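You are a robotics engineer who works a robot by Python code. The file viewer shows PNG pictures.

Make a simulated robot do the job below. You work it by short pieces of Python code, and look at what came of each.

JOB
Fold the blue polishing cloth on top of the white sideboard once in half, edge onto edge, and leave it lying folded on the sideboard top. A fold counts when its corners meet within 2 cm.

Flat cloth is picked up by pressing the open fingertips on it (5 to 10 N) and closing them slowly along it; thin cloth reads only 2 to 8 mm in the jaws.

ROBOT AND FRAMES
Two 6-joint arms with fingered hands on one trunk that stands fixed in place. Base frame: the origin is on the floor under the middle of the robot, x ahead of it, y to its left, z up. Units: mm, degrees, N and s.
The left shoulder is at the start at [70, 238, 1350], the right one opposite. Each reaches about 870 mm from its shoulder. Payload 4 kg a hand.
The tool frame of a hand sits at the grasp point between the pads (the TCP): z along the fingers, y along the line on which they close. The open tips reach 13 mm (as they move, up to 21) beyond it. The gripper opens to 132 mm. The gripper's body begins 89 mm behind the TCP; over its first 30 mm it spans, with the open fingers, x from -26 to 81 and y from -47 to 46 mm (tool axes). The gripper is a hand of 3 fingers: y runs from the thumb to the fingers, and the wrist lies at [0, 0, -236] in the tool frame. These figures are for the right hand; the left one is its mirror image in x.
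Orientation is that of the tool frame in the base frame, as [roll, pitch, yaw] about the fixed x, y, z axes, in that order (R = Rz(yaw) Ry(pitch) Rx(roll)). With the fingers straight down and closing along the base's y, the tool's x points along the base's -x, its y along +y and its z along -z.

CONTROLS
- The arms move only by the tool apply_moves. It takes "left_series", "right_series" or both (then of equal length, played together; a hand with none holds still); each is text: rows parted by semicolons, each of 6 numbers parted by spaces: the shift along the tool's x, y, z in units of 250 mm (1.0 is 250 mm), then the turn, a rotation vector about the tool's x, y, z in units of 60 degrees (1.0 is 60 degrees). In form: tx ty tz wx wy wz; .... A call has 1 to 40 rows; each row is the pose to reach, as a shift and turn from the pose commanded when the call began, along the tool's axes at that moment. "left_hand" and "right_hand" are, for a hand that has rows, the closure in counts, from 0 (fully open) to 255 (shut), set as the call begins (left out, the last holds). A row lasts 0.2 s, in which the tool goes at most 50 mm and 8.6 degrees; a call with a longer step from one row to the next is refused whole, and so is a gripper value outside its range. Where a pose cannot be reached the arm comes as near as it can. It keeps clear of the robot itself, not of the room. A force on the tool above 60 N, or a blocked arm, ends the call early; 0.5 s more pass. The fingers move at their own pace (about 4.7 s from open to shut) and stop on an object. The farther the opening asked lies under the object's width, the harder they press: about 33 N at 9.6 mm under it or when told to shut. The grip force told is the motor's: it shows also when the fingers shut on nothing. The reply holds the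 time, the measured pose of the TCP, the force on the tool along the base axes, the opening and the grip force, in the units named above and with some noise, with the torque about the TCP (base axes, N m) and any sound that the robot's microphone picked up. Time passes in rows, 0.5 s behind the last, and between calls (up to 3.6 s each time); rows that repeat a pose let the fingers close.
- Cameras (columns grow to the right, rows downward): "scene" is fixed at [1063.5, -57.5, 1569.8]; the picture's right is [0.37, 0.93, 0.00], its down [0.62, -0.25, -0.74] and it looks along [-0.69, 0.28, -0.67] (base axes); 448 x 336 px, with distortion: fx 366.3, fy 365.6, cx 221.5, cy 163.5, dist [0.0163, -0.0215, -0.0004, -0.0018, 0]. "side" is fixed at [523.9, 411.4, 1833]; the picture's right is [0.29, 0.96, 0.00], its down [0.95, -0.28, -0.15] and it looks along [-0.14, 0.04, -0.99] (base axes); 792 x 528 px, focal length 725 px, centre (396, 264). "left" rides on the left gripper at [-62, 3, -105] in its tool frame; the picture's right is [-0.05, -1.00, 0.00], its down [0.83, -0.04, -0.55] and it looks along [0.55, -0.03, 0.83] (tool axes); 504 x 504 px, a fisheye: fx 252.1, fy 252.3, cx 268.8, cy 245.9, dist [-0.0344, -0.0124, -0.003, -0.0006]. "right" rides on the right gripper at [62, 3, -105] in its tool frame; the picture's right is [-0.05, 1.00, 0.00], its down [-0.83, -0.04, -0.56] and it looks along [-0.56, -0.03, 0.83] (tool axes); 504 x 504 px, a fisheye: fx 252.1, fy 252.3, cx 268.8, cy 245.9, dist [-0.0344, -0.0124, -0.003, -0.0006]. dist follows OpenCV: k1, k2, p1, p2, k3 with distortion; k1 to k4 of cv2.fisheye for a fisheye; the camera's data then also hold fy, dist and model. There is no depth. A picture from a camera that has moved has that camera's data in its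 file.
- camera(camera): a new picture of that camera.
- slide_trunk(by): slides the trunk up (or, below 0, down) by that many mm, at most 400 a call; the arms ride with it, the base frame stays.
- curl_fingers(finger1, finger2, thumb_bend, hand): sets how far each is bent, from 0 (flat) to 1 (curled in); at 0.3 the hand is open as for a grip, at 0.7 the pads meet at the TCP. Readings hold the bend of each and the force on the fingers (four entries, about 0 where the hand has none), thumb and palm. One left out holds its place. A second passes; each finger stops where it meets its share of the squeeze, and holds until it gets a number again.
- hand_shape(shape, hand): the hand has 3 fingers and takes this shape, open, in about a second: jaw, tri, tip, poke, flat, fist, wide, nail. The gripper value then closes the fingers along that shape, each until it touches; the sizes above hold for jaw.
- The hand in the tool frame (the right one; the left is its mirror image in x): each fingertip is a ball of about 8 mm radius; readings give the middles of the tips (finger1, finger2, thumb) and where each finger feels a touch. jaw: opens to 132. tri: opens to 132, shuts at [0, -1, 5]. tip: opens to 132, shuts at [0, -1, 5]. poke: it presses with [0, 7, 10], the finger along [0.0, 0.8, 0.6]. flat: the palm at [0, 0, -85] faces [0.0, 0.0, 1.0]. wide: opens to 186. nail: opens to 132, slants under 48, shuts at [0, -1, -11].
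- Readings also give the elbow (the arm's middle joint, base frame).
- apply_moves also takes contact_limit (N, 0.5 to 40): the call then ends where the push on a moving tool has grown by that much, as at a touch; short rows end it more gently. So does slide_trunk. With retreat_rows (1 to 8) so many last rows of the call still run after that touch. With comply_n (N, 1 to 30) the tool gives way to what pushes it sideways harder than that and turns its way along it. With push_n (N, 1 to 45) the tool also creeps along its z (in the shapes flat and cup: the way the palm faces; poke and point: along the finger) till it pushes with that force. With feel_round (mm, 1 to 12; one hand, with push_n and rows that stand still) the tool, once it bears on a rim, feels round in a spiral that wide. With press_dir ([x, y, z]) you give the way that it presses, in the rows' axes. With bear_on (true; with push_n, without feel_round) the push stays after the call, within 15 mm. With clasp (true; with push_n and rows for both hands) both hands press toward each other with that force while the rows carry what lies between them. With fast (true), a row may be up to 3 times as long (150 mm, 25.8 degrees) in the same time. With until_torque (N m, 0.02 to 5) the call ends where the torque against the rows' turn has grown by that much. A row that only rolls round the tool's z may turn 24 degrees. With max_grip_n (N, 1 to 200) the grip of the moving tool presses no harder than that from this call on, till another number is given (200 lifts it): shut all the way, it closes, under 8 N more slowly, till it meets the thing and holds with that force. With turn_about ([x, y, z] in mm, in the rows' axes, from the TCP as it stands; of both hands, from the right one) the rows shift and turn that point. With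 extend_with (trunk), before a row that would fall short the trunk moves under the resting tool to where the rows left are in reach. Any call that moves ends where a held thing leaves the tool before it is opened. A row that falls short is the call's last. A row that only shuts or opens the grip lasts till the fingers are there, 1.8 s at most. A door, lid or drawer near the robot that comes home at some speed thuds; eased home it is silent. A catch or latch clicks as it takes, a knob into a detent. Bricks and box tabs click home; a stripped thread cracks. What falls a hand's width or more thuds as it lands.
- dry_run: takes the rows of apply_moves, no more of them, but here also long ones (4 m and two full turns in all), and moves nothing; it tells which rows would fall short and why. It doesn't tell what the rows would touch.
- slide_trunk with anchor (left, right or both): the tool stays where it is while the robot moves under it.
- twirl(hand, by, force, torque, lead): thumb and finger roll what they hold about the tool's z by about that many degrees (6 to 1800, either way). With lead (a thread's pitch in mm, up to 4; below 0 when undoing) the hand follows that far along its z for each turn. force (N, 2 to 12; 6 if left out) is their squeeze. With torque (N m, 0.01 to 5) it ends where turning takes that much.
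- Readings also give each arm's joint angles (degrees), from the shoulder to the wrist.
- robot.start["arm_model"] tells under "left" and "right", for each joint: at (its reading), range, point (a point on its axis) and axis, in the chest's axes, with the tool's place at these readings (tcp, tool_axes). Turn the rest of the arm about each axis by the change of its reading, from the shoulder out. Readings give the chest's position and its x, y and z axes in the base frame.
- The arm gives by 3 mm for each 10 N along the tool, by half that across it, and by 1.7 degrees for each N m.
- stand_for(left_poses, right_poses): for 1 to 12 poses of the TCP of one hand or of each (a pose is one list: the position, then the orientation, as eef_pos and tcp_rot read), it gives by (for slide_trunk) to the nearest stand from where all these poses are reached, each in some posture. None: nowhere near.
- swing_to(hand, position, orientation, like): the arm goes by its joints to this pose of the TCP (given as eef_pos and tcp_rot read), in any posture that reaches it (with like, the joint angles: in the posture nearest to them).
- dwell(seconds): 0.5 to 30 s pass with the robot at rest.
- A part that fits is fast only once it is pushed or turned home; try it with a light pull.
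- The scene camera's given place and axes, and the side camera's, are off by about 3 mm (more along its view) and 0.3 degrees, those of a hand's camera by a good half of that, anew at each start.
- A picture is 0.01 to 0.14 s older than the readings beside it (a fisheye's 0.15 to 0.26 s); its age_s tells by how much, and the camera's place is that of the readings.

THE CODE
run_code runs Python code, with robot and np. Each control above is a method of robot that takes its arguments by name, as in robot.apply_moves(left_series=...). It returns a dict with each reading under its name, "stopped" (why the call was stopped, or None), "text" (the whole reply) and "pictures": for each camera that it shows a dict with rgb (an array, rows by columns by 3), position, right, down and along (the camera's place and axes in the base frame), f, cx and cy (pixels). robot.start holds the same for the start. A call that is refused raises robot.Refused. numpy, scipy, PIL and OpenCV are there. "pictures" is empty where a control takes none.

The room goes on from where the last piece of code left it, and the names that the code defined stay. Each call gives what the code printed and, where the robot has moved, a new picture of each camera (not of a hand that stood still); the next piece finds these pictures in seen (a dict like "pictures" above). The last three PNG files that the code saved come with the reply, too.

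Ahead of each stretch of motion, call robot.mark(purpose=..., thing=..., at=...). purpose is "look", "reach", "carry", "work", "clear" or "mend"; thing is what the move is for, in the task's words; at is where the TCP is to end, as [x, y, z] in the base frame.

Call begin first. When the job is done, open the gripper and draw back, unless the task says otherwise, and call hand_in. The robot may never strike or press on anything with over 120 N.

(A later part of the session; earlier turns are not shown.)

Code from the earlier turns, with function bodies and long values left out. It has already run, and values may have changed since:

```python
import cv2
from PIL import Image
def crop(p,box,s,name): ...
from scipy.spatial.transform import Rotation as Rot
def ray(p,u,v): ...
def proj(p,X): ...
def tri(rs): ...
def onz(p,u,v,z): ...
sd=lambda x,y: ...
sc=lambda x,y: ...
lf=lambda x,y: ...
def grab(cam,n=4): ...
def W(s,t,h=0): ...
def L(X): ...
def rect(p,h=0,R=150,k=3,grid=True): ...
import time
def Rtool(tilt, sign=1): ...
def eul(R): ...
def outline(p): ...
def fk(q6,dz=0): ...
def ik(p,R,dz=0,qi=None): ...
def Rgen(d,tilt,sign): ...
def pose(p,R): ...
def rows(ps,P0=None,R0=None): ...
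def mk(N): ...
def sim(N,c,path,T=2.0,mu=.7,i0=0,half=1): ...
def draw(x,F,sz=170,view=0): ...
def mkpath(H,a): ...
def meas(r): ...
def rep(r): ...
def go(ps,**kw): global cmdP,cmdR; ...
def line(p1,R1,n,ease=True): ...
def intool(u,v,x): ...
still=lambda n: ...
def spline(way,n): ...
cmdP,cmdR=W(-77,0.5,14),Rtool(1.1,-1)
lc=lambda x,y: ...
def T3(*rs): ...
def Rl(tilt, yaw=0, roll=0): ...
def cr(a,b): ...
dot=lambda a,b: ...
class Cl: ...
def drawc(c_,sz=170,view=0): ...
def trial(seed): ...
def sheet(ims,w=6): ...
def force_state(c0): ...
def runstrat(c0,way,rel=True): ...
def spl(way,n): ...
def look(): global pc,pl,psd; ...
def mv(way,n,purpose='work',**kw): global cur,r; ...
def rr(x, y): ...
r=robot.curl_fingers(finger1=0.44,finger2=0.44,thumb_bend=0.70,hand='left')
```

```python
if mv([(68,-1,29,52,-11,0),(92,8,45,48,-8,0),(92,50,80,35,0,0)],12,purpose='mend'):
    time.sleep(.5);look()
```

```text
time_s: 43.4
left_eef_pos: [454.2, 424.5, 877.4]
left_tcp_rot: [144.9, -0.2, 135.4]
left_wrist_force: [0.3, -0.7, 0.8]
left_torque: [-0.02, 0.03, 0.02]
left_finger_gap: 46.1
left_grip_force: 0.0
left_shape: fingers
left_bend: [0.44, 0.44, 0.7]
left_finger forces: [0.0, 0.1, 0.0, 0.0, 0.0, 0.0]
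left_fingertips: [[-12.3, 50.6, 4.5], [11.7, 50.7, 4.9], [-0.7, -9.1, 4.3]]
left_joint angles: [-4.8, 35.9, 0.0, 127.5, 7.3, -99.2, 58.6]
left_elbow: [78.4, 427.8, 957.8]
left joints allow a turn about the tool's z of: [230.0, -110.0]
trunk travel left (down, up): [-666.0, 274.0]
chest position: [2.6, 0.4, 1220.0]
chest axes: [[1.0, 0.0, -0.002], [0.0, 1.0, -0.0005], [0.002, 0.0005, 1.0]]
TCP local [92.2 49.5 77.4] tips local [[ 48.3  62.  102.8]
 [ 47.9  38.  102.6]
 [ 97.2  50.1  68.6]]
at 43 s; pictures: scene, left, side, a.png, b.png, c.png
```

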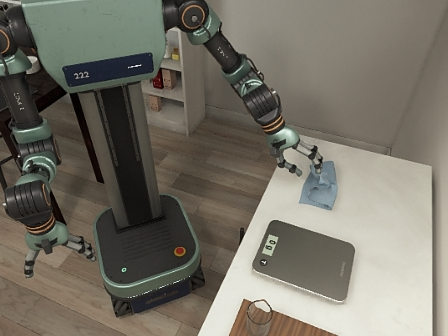

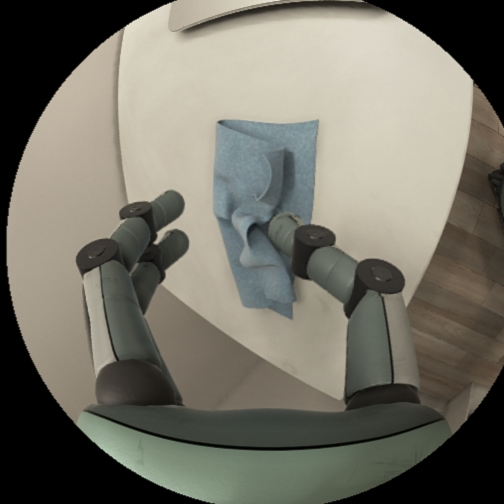

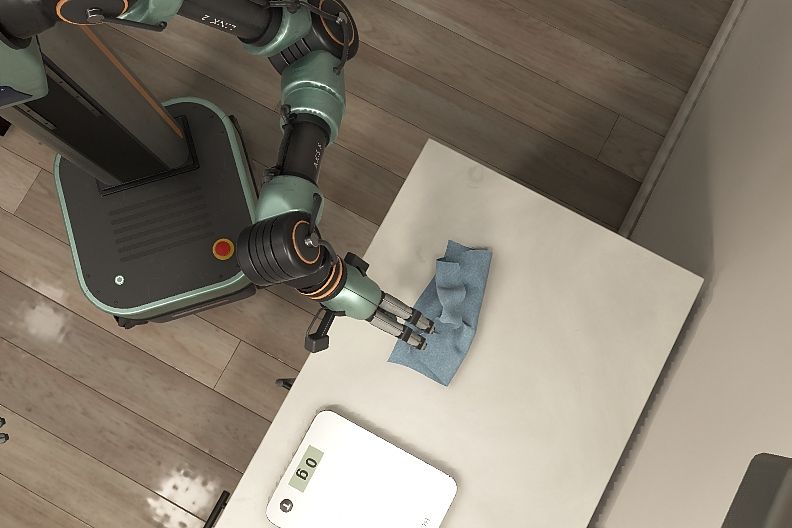

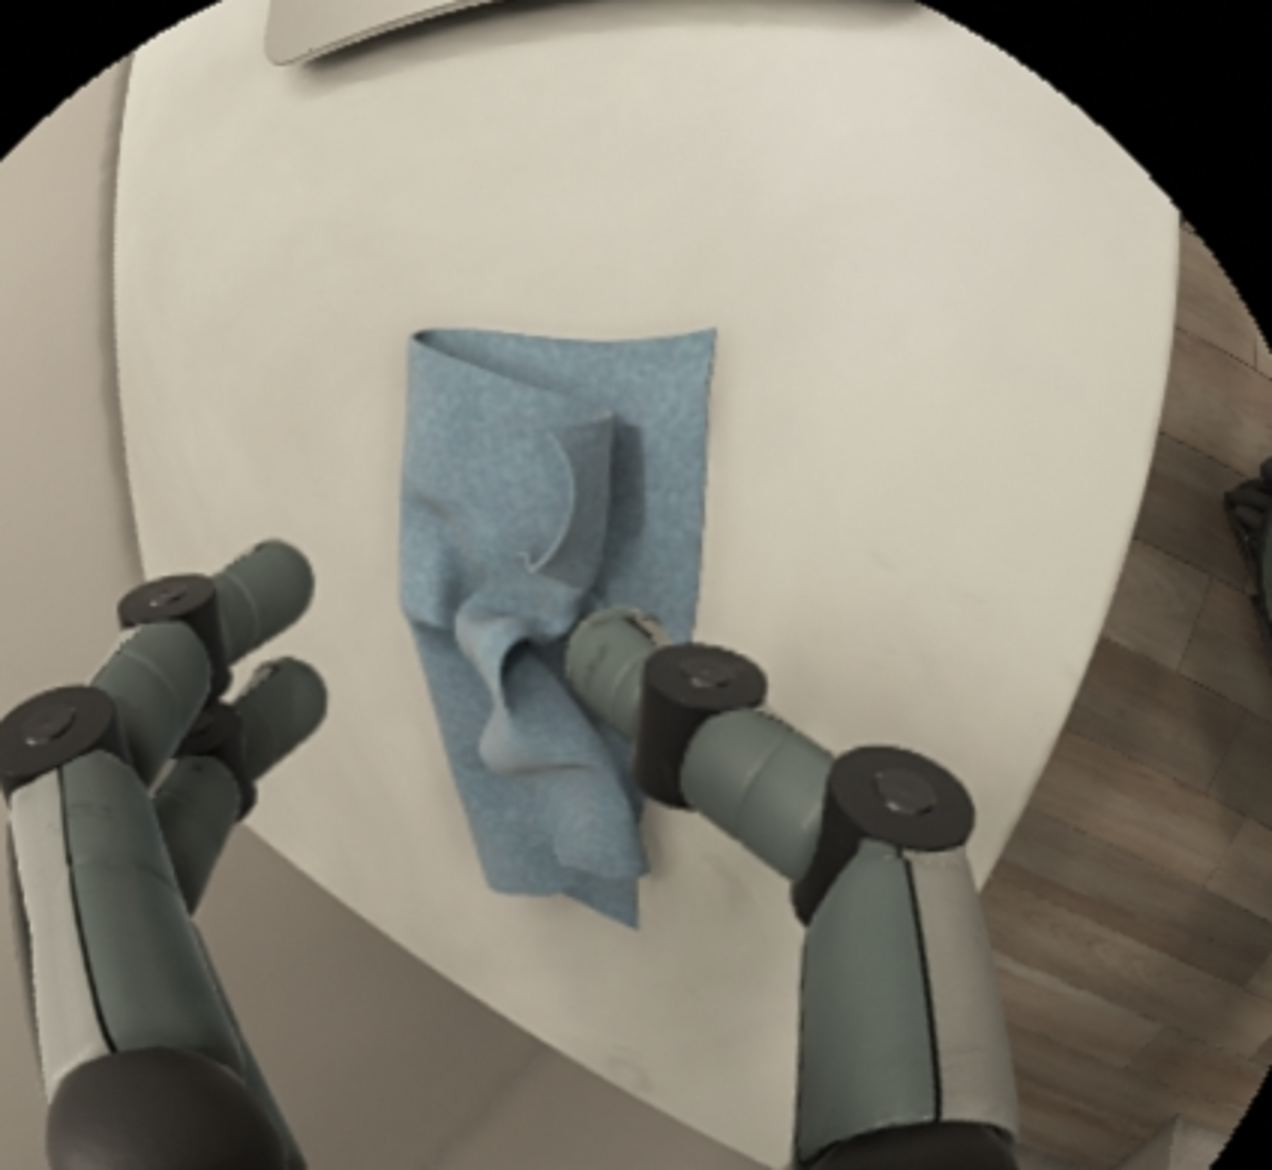

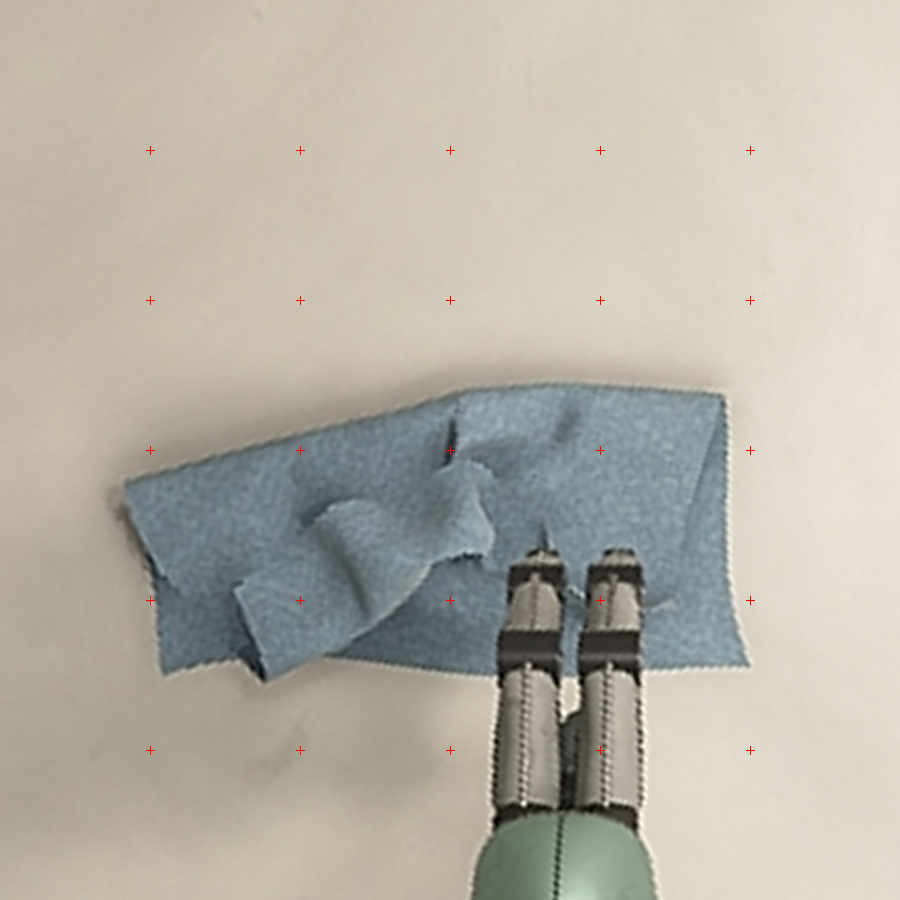

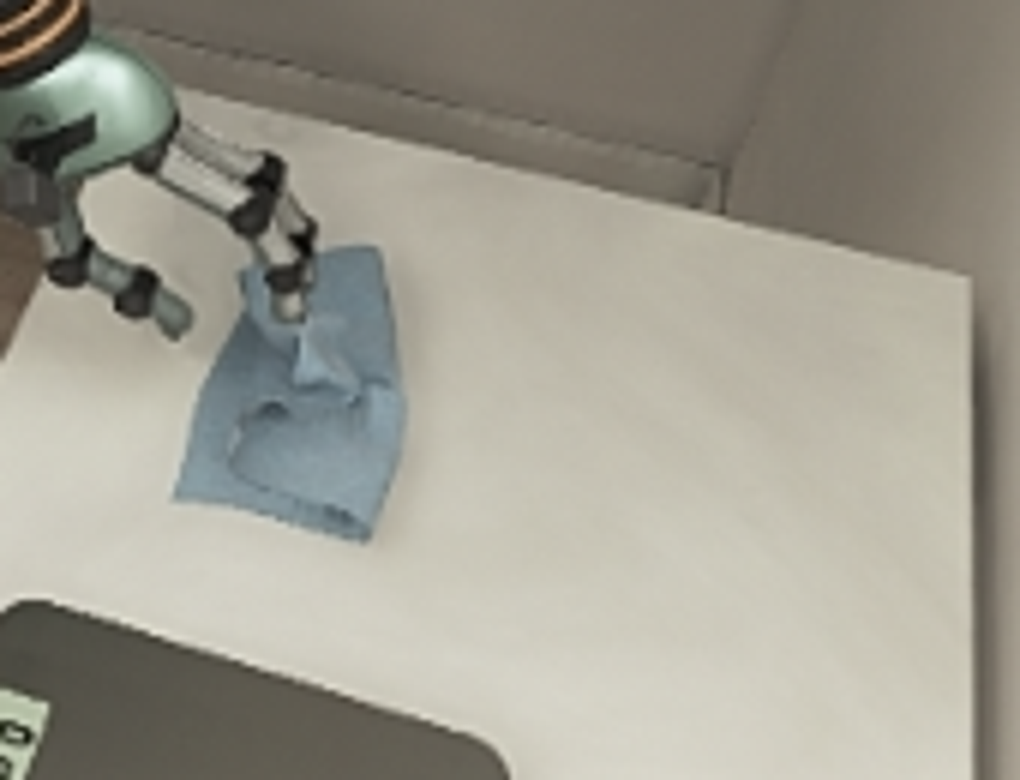

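```python
pA,RA=meas(r)
mount={k:RA.T@(pl[k]-(pA if k=='position' else 0)) for k in ('position','right','down','along')}
def handcam(p,e):
    R=Rot.from_euler('xyz',e,degrees=True).as_matrix();q=dict(pl)
    for k in mount: q[k]=R@mount[k]+(np.array(p) if k=='position' else 0)
    return q
v1=handcam([459.1,495.5,823.5],[128.2,0,124.5]);v2=pl;pl5=pl;ps5=psd;pc5=pc
for nm,a,b,c in (('D',(821,58),(717,328),(750,666)),('A',(781,1114),(638,929),(161,674)),('C',(559,197),(548,431),(677,604)),('Cbase',(692,213),(613,413),None),('kink',(578,497),(531,569),(545,565)),('Cfold',(437,213),(412,335),(726,395))):
    rs=[ray(v1,*lc(*a)),ray(v2,*lc(*b))]
    print(nm,T3(*rs),T3(*rs,rr(*c)) if c else '',T3(rs[1],rr(*c)) if c else '')
print(L(onz(v2,*lc(717,328),801)),L(onz(v2,*lc(638,929),801)))
o,d=rr(235,592)
for h in (5,10,15,20,25,30):
    X=o+d*(800+h-o[2])/d[2];print(h,L(X),proj(v2,X),(proj(v1,X)+.5-[80,10])*3,proj(pc,X))
def enh(p,box,s,name):
    a=p['rgb'][box[1]:box[3],box[0]:box[2]].astype(np.float32);a=cv2.resize(a,None,fx=s,fy=s,interpolation=cv2.INTER_CUBIC)
    Image.fromarray(np.clip((a-60)*2.1,0,255).astype(np.uint8)).save(name)
enh(grab('left',8),(200,110,330,330),6,'a.png');enh(grab('scene',10),(290,152,350,218),14,'b.png');enh(grab('side',8),(380,230,510,395),7,'c.png')
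```

```text
D (array([75.7, 99.9, -0.2]), [0.7, 0.7]) (array([ 73.4, 100.4,  -3.3]), [1.1, 1.6, 1.4]) (array([72.3, 99.7, -9.6]), [0.2, 0.2])
A (array([ 80.7, -92.4,   7.1]), [0.1, 0.1]) (array([ 77.4, -97.4,   3.2]), [1.5, 1.6, 3.0]) (array([ 76.8, -97.4,   2.4]), [2.3, 2.3])
C (array([52. , 74.1, 30.4]), [0.0, 0.0]) (array([51.4, 74.9, 29.9]), [0.6, 1.0, 1.6]) (array([51.8, 75.4, 30.6]), [1.3, 1.3])
Cbase (array([52.9, 75. ,  5.8]), [0.7, 0.7])  
kink (array([38.8, 31.5, 18.9]), [1.4, 1.4]) (array([38.8, 32. , 19.1]), [1.7, 1.2, 0.9]) (array([38.7, 32.5, 17.4]), [0.3, 0.3])
Cfold (array([-13.8,  90.5,   9.9]), [1.0, 1.0]) (array([-17.6,  91.2,   7.2]), [1.2, 1.6, 0.9]) (array([-18.1,  91.2,   4.7]), [0.8, 0.8])
[ 77.  100.2   1. ] [  78.1 -100.3    1. ]
5 [ 47.3 -71.3   5. ] [[268.1 290.5]] [[685.1 973.5]] [[320.3 166.4]]
10 [ 47.4 -70.4  10. ] [[265.4 292.6]] [[668.9 982.2]] [[320.5 165.3]]
15 [ 47.4 -69.6  15. ] [[262.6 294.7]] [[652.1 991.1]] [[320.7 164.3]]
20 [ 47.4 -68.7  20. ] [[259.7 296.8]] [[ 634.5 1000.2]] [[320.9 163.3]]
25 [ 47.5 -67.8  25. ] [[256.7 299. ]] [[ 616.3 1009.5]] [[321.2 162.2]]
30 [ 47.5 -66.9  30. ] [[253.6 301.3]] [[ 597.3 1018.9]] [[321.4 161.2]]
at 43 s; pictures: a.png, b.png, c.png
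```

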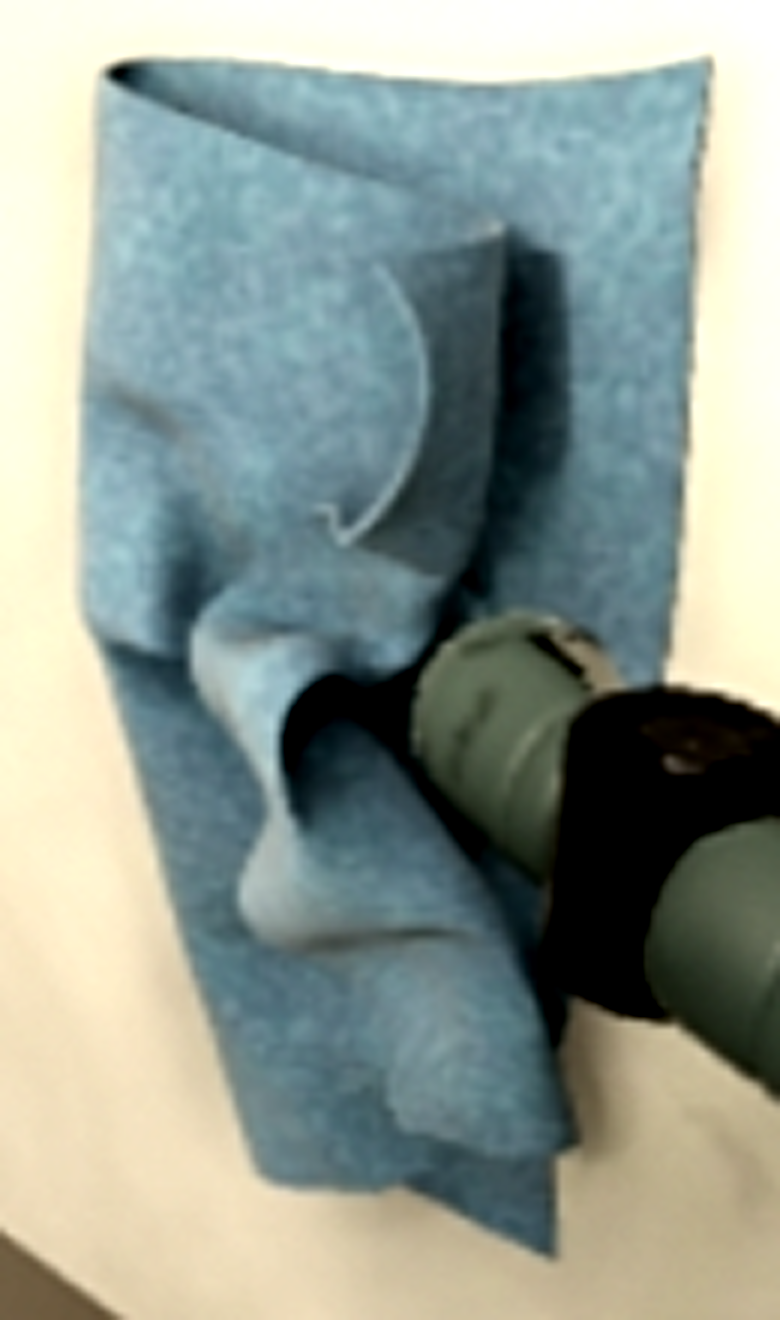

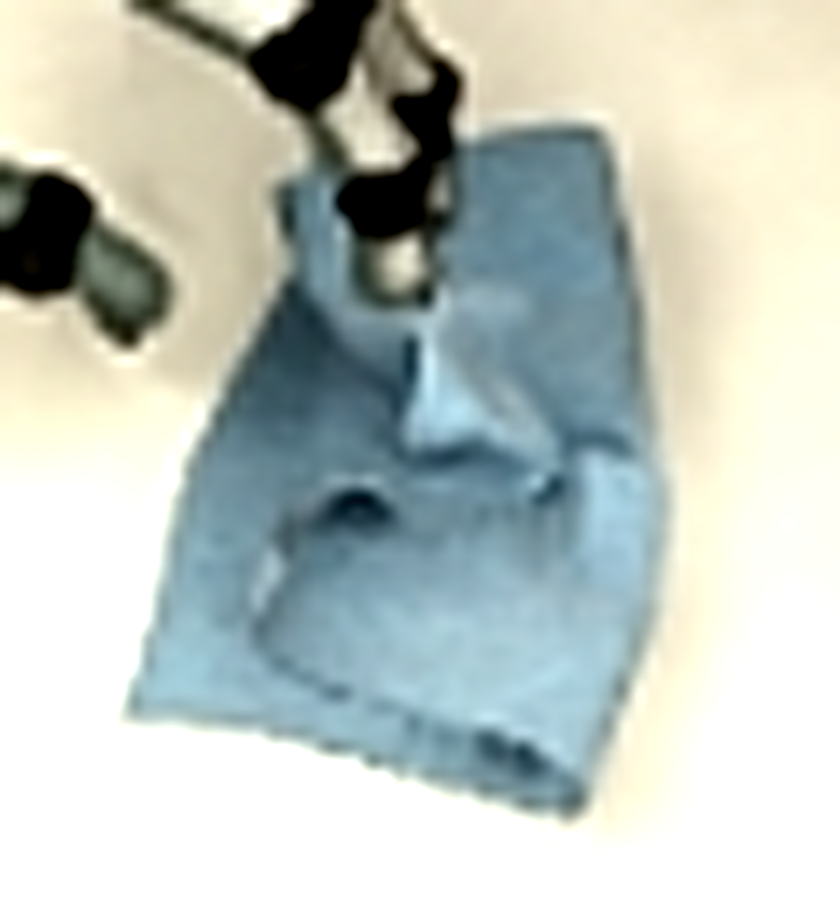

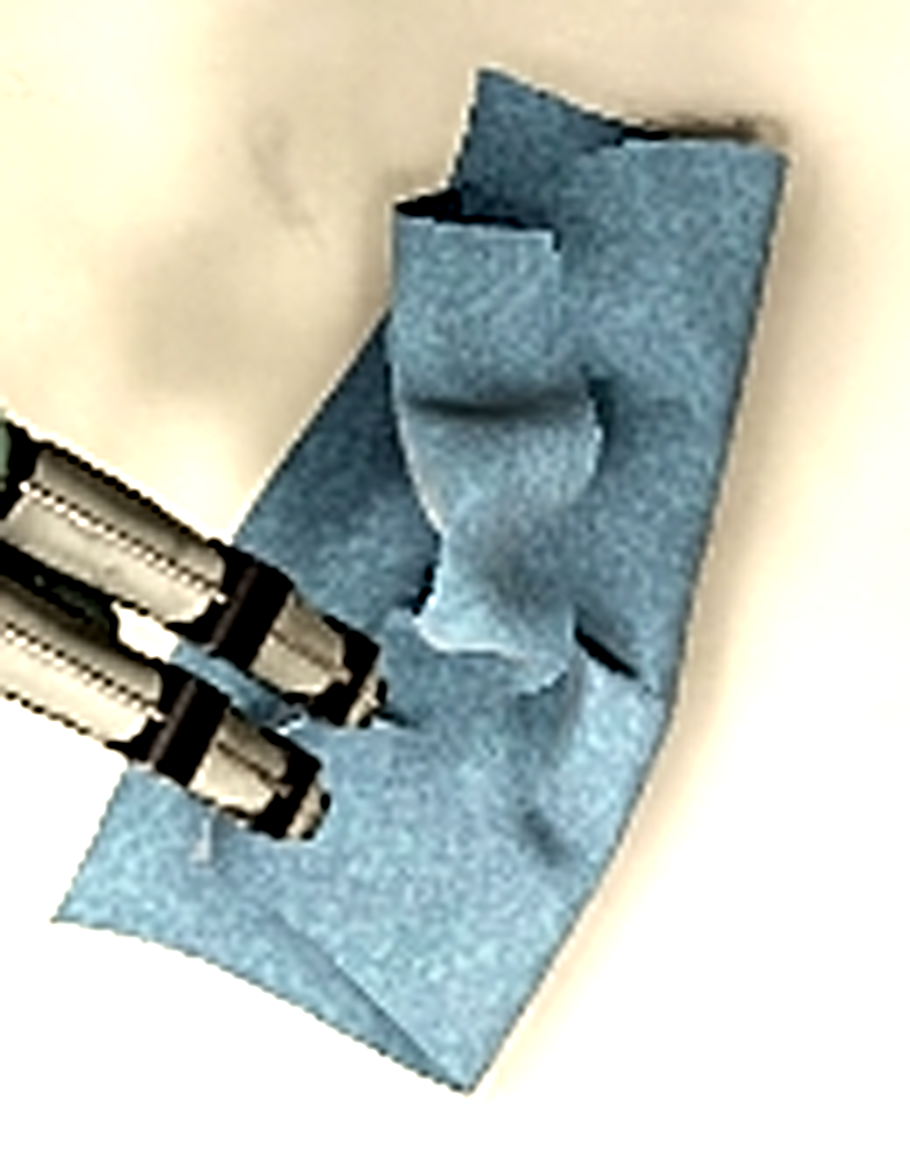

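```python
if mv([(64,63,58,23,0,0),(55.5,65,28,20,0,0)],11,purpose='mend',left_hand=207,max_grip_n=10):
    time.sleep(.3);look()
```

```text
time_s: 46.1
left_eef_pos: [490.0, 441.7, 825.9]
left_tcp_rot: [159.8, 0.2, 135.6]
left_wrist_force: [0.7, -0.5, -0.9]
left_torque: [0.04, 0.02, -0.01]
left_finger_gap: 24.4
left_grip_force: 0.1
left_shape: jaw
left_bend: [0.62, 0.63, 0.62]
left_finger forces: [0.1, 0.0, 0.0, 0.0, 0.0, 0.0]
left_fingertips: [[-11.8, 20.0, 6.0], [11.7, 19.7, 6.1], [-0.8, -22.5, 3.3]]
left_joint angles: [6.3, 34.5, 0.0, 107.4, 20.2, -98.2, 51.8]
left_elbow: [130.3, 420.2, 958.4]
left joints allow a turn about the tool's z of: [220.0, -120.0]
trunk travel left (down, up): [-666.0, 274.0]
chest position: [2.6, 0.5, 1220.1]
chest axes: [[1.0, 0.0, -0.002], [0.0, 1.0, -0.0006], [0.002, 0.0006, 1.0]]
TCP local [54.9 63.  25.9] tips local [[34.  74.8 27.2]
 [34.3 51.3 26.9]
 [74.8 63.9 15. ]]
at 46 s; pictures: scene, left, side, a.png, b.png, c.png
```

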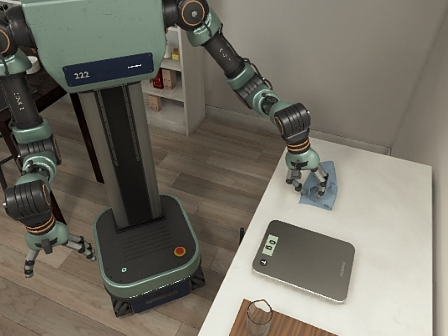

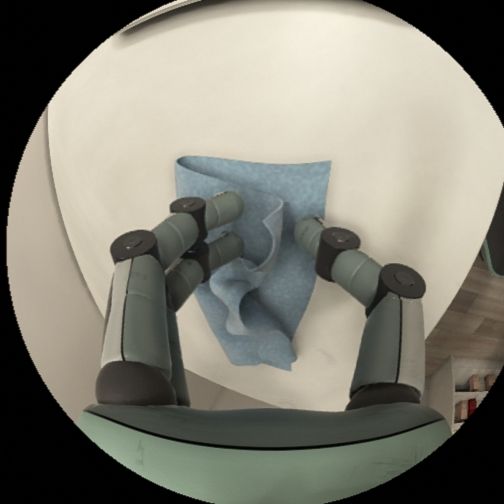

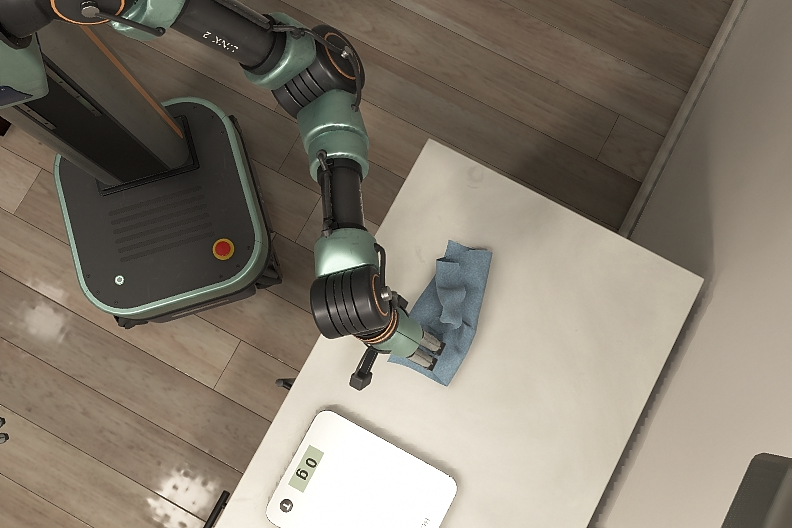

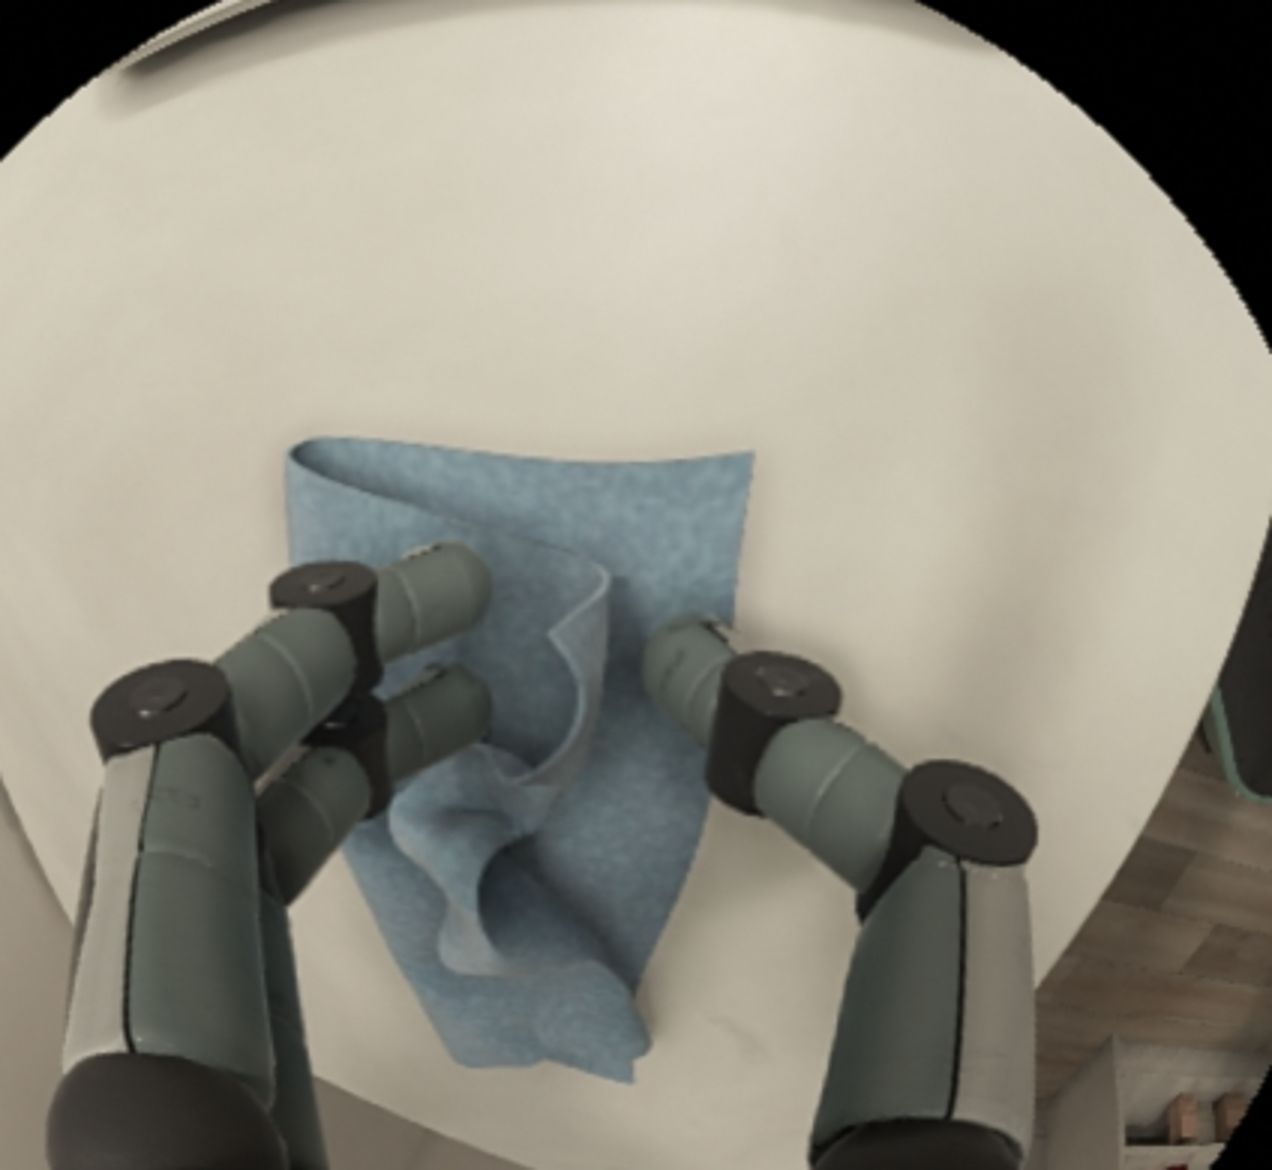

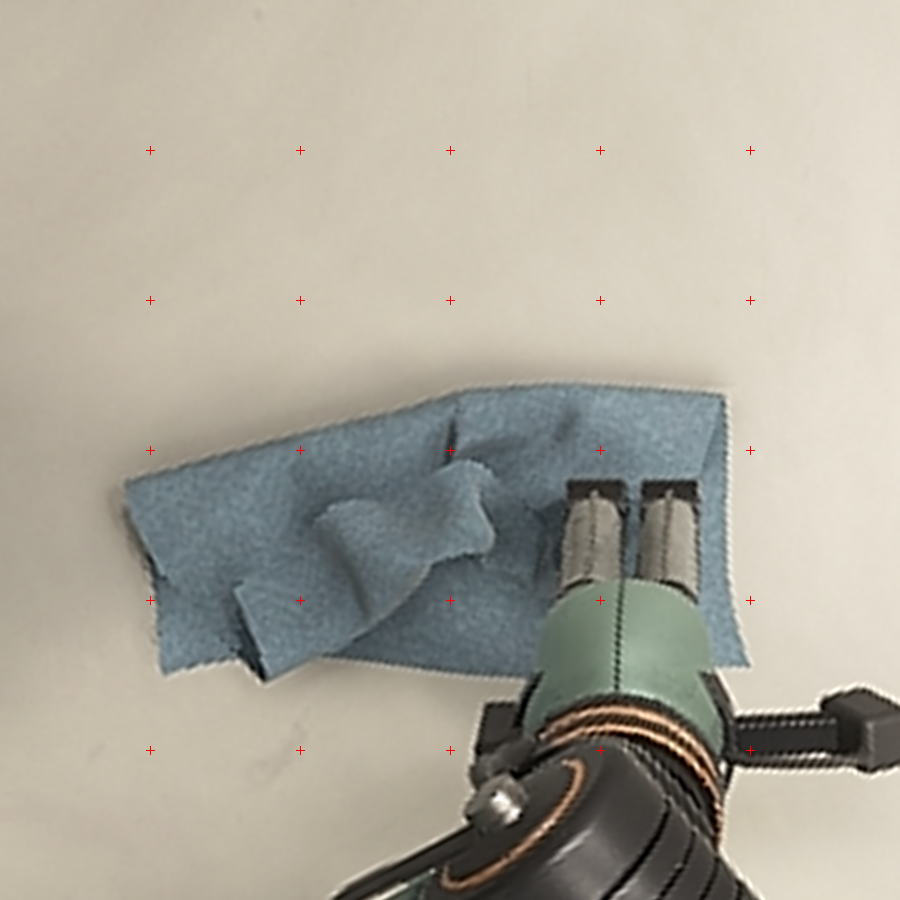

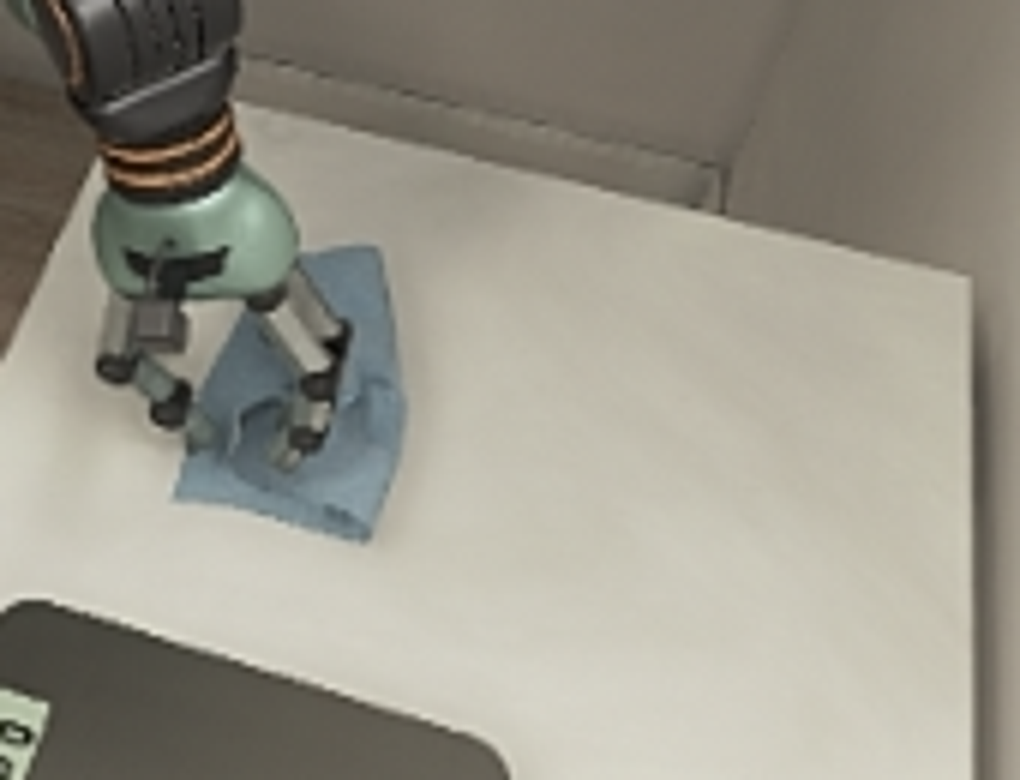

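```python
pl6=pl
robot.mark(purpose='mend',thing='blue polishing cloth',at=[float(x) for x in cmdP])
r=robot.apply_moves(left_series=still(1),left_hand=255);rep(r)
if r['left_finger_gap']<6 and mv([(59,78,35,29,0,0),(69,92,28,46,0,0)],10,purpose='mend'):
    time.sleep(.3);look()
```

```text
time_s: 48.0
left_eef_pos: [489.8, 441.8, 825.9]
left_tcp_rot: [159.8, 0.2, 135.6]
left_wrist_force: [0.0, 0.6, -0.4]
left_mean force: [0.07, 0.06, -0.07]
left_torque: [0.0, 0.0, -0.02]
left_finger_gap: 0.0
left_grip_force: 10.2
left_shape: jaw
left_bend: [0.72, 0.71, 0.7]
left_finger forces: [0.1, 0.1, 0.1, 0.0, 0.0, 0.1]
left_fingertips: [[-12.1, 2.2, 5.5], [11.9, 4.0, 5.7], [0.0, -6.1, 5.0]]
left_joint angles: [6.3, 34.5, 0.0, 107.4, 20.2, -98.2, 51.8]
left_elbow: [130.3, 420.2, 958.4]
left joints allow a turn about the tool's z of: [220.0, -120.0]
trunk travel left (down, up): [-666.0, 274.0]
chest position: [2.5, 0.6, 1220.1]
chest axes: [[1.0, 0.0, -0.002], [0.0, 1.0, -0.0007], [0.002, 0.0007, 1.0]]
TCP local [54.9 62.8 25.9] tips local [[51.  74.9 21.5]
 [49.2 50.9 21.9]
 [58.9 62.8 19.1]]
time_s: 50.6
left_eef_pos: [501.3, 411.7, 825.8]
left_tcp_rot: [133.9, -0.1, 135.6]
left_wrist_force: [-0.2, 0.0, -0.1]
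left_torque: [-0.02, 0.03, 0.05]
left_finger_gap: 0.0
left_grip_force: 9.9
left_shape: jaw
left_bend: [0.72, 0.71, 0.7]
left_finger forces: [0.1, 0.0, 0.1, 0.0, 0.0, 0.0]
left_fingertips: [[-12.1, 2.2, 5.5], [11.9, 4.0, 5.7], [0.0, -6.1, 5.0]]
left_joint angles: [-4.6, 14.3, 0.0, 115.7, -20.2, -79.9, 48.7]
left_elbow: [75.4, 318.1, 905.5]
left joints allow a turn about the tool's z of: [220.0, -120.0]
trunk travel left (down, up): [-666.0, 274.0]
chest position: [2.0, -0.6, 1219.0]
chest axes: [[1.0, 0.0, -0.0016], [0.0, 1.0, -0.0003], [0.0016, 0.0003, 1.0]]
TCP local [68.4 92.1 25.8] tips local [[ 62.9 104.2  23.6]
 [ 61.5  80.2  24.8]
 [ 69.   92.1  17.9]]
at 51 s; pictures: scene, left, side, a.png, b.png, c.png
```

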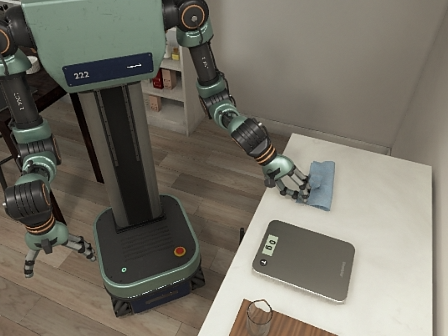

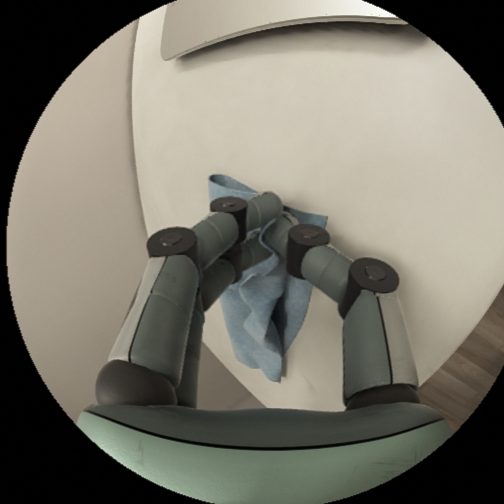

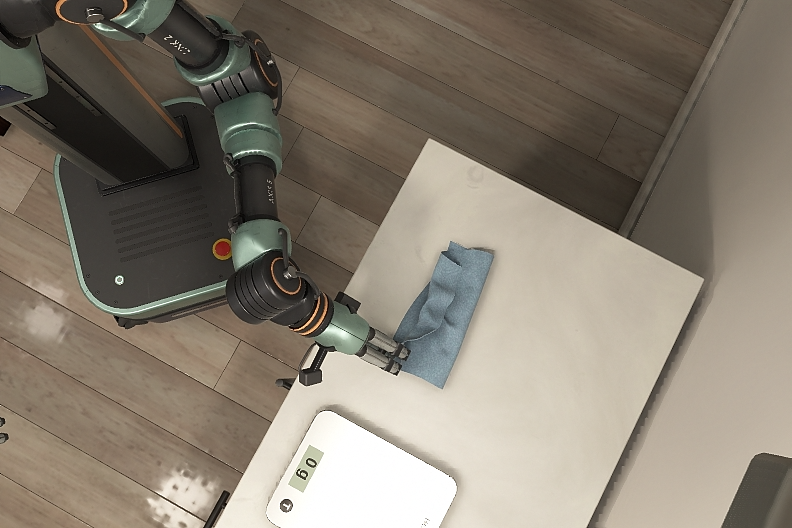

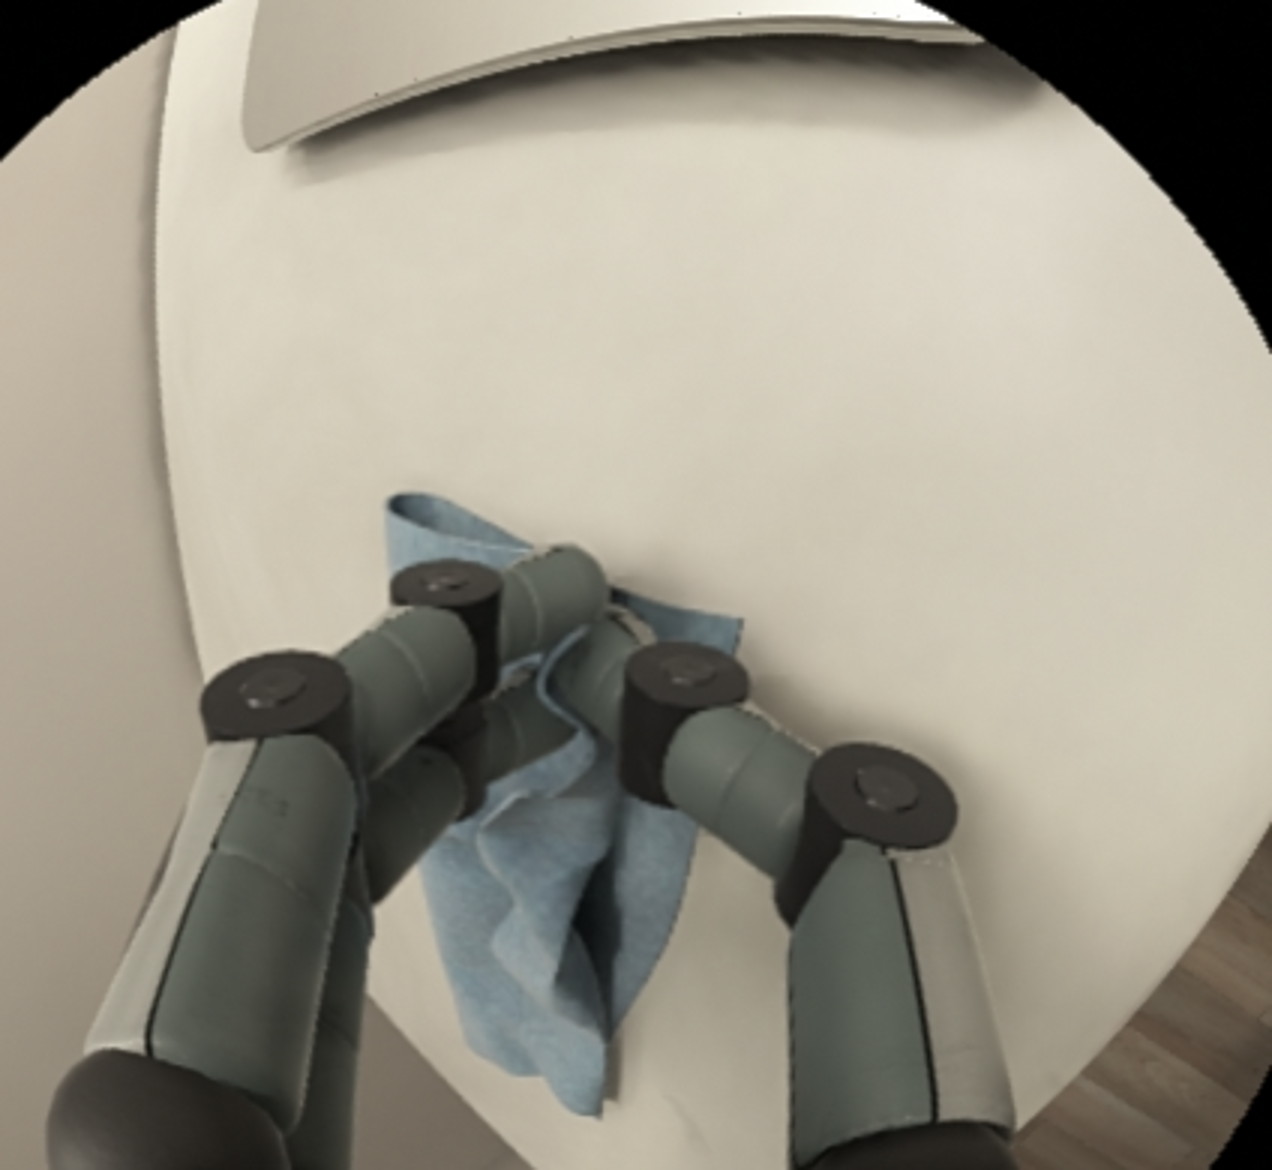

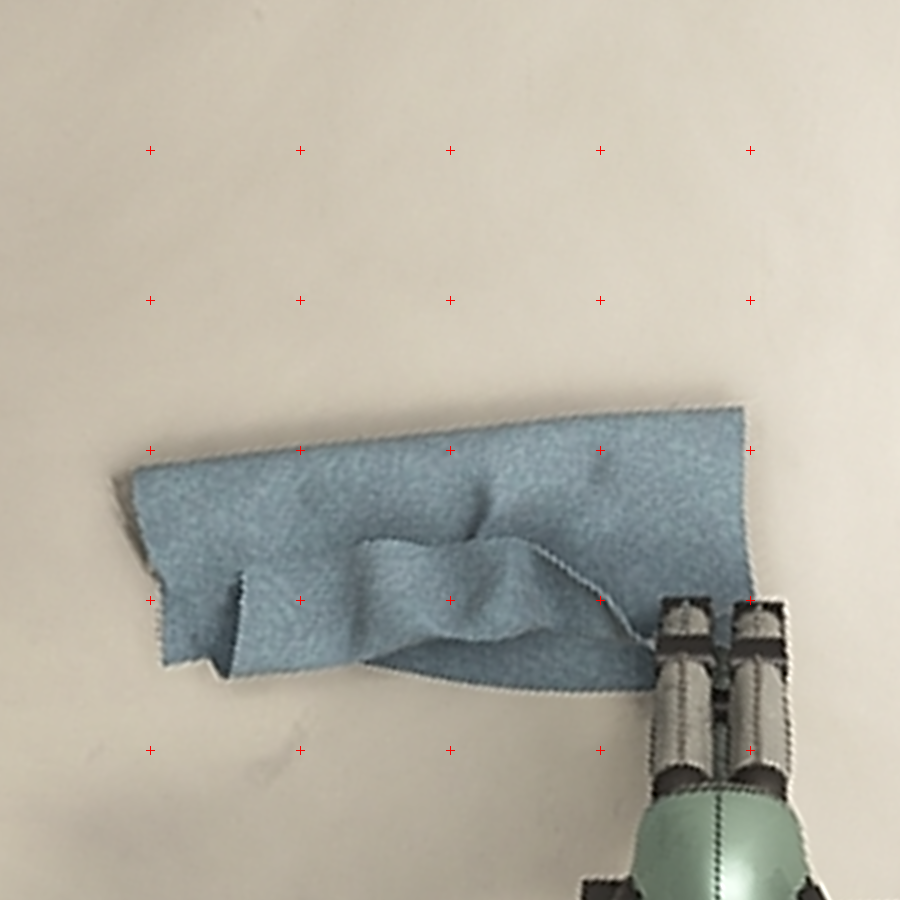

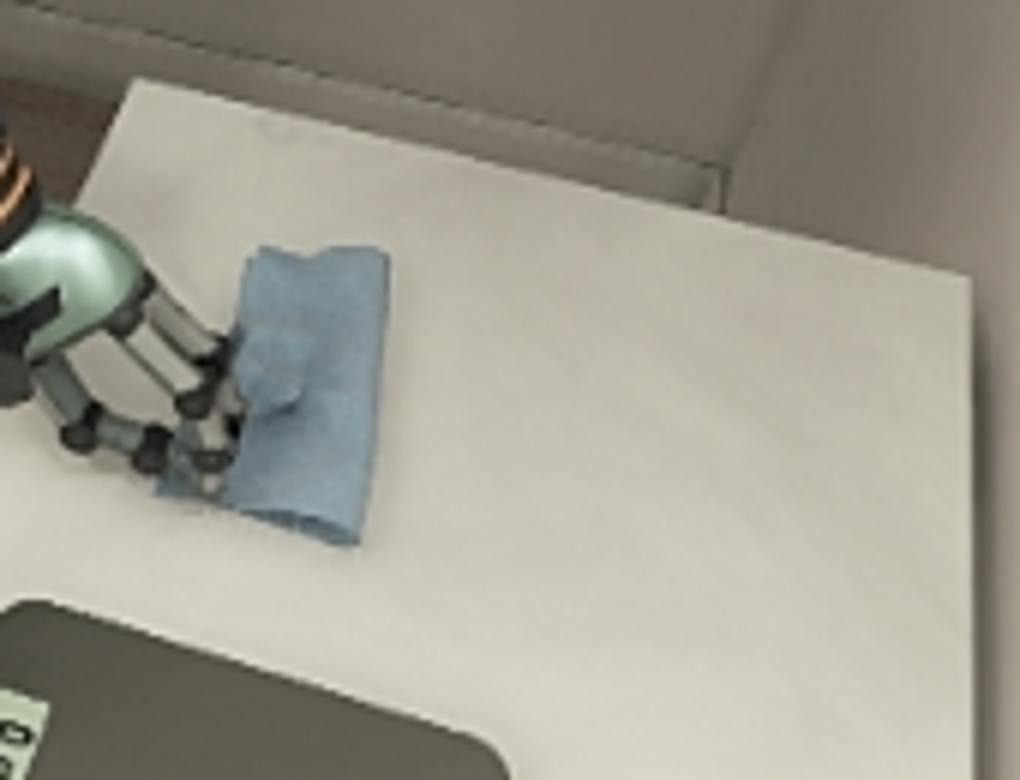

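```python
print('D',L(onz(pl,*lc(743,619),800.5)),L(onz(pc,*sc(155,494),800.5)))
if mv([(68,93,33,46,0,0)],4,purpose='mend',left_hand=222):
    time.sleep(.3);crop(grab('left',1),(80,10,504,400),2,'d.png')
    if mv([(90,95,35,45,0,0),(106,75,58,38,0,0),(100,0,75,26,0,0),(88,-45,68,20,0,0)],14,purpose='mend',left_hand=180):
        time.sleep(.3);look()
```

```text
D [85.3 99.   0.5] [83.3 99.1  0.5]
time_s: 51.9
left_eef_pos: [500.9, 411.5, 830.9]
left_tcp_rot: [133.9, -0.2, 135.6]
left_wrist_force: [-0.4, -0.9, -0.6]
left_torque: [0.0, 0.0, 0.01]
left_finger_gap: 16.0
left_grip_force: 0.0
left_shape: jaw
left_bend: [0.65, 0.65, 0.65]
left_finger forces: [0.0, 0.0, 0.0, 0.0, 0.0, 0.0]
left_fingertips: [[-12.0, 16.2, 5.5], [11.7, 16.1, 5.1], [0.0, -17.9, 4.8]]
left_joint angles: [-4.2, 14.5, 0.0, 116.2, -19.8, -80.8, 48.4]
left_elbow: [74.7, 320.8, 905.1]
left joints allow a turn about the tool's z of: [220.0, -120.0]
trunk travel left (down, up): [-666.0, 274.0]
chest position: [2.1, -0.6, 1219.0]
chest axes: [[1.0, 0.0, -0.0017], [0.0, 1.0, -0.0003], [0.0017, 0.0003, 1.0]]
TCP local [68.8 91.9 30.9] tips local [[ 53.6 104.   38.7]
 [ 54.   80.3  39. ]
 [ 77.8  91.9  14.7]]
left hand would fall short: row 11, 12, 13, 14 (row 11: the arm can't take that pose from this posture; short by 7.0 mm and 1.0 degrees; the last pose is in reach with the trunk moved by 100.0 mm; with extend_with the robot looks for a place from which the rows are in reach)
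left fingertips at the last pose, as now bent (base frame): [[411.0, 499.0, 865.0], [393.0, 515.0, 866.0], [378.0, 483.0, 855.0]]
at 52 s; pictures: scene, left, side, d.png
```

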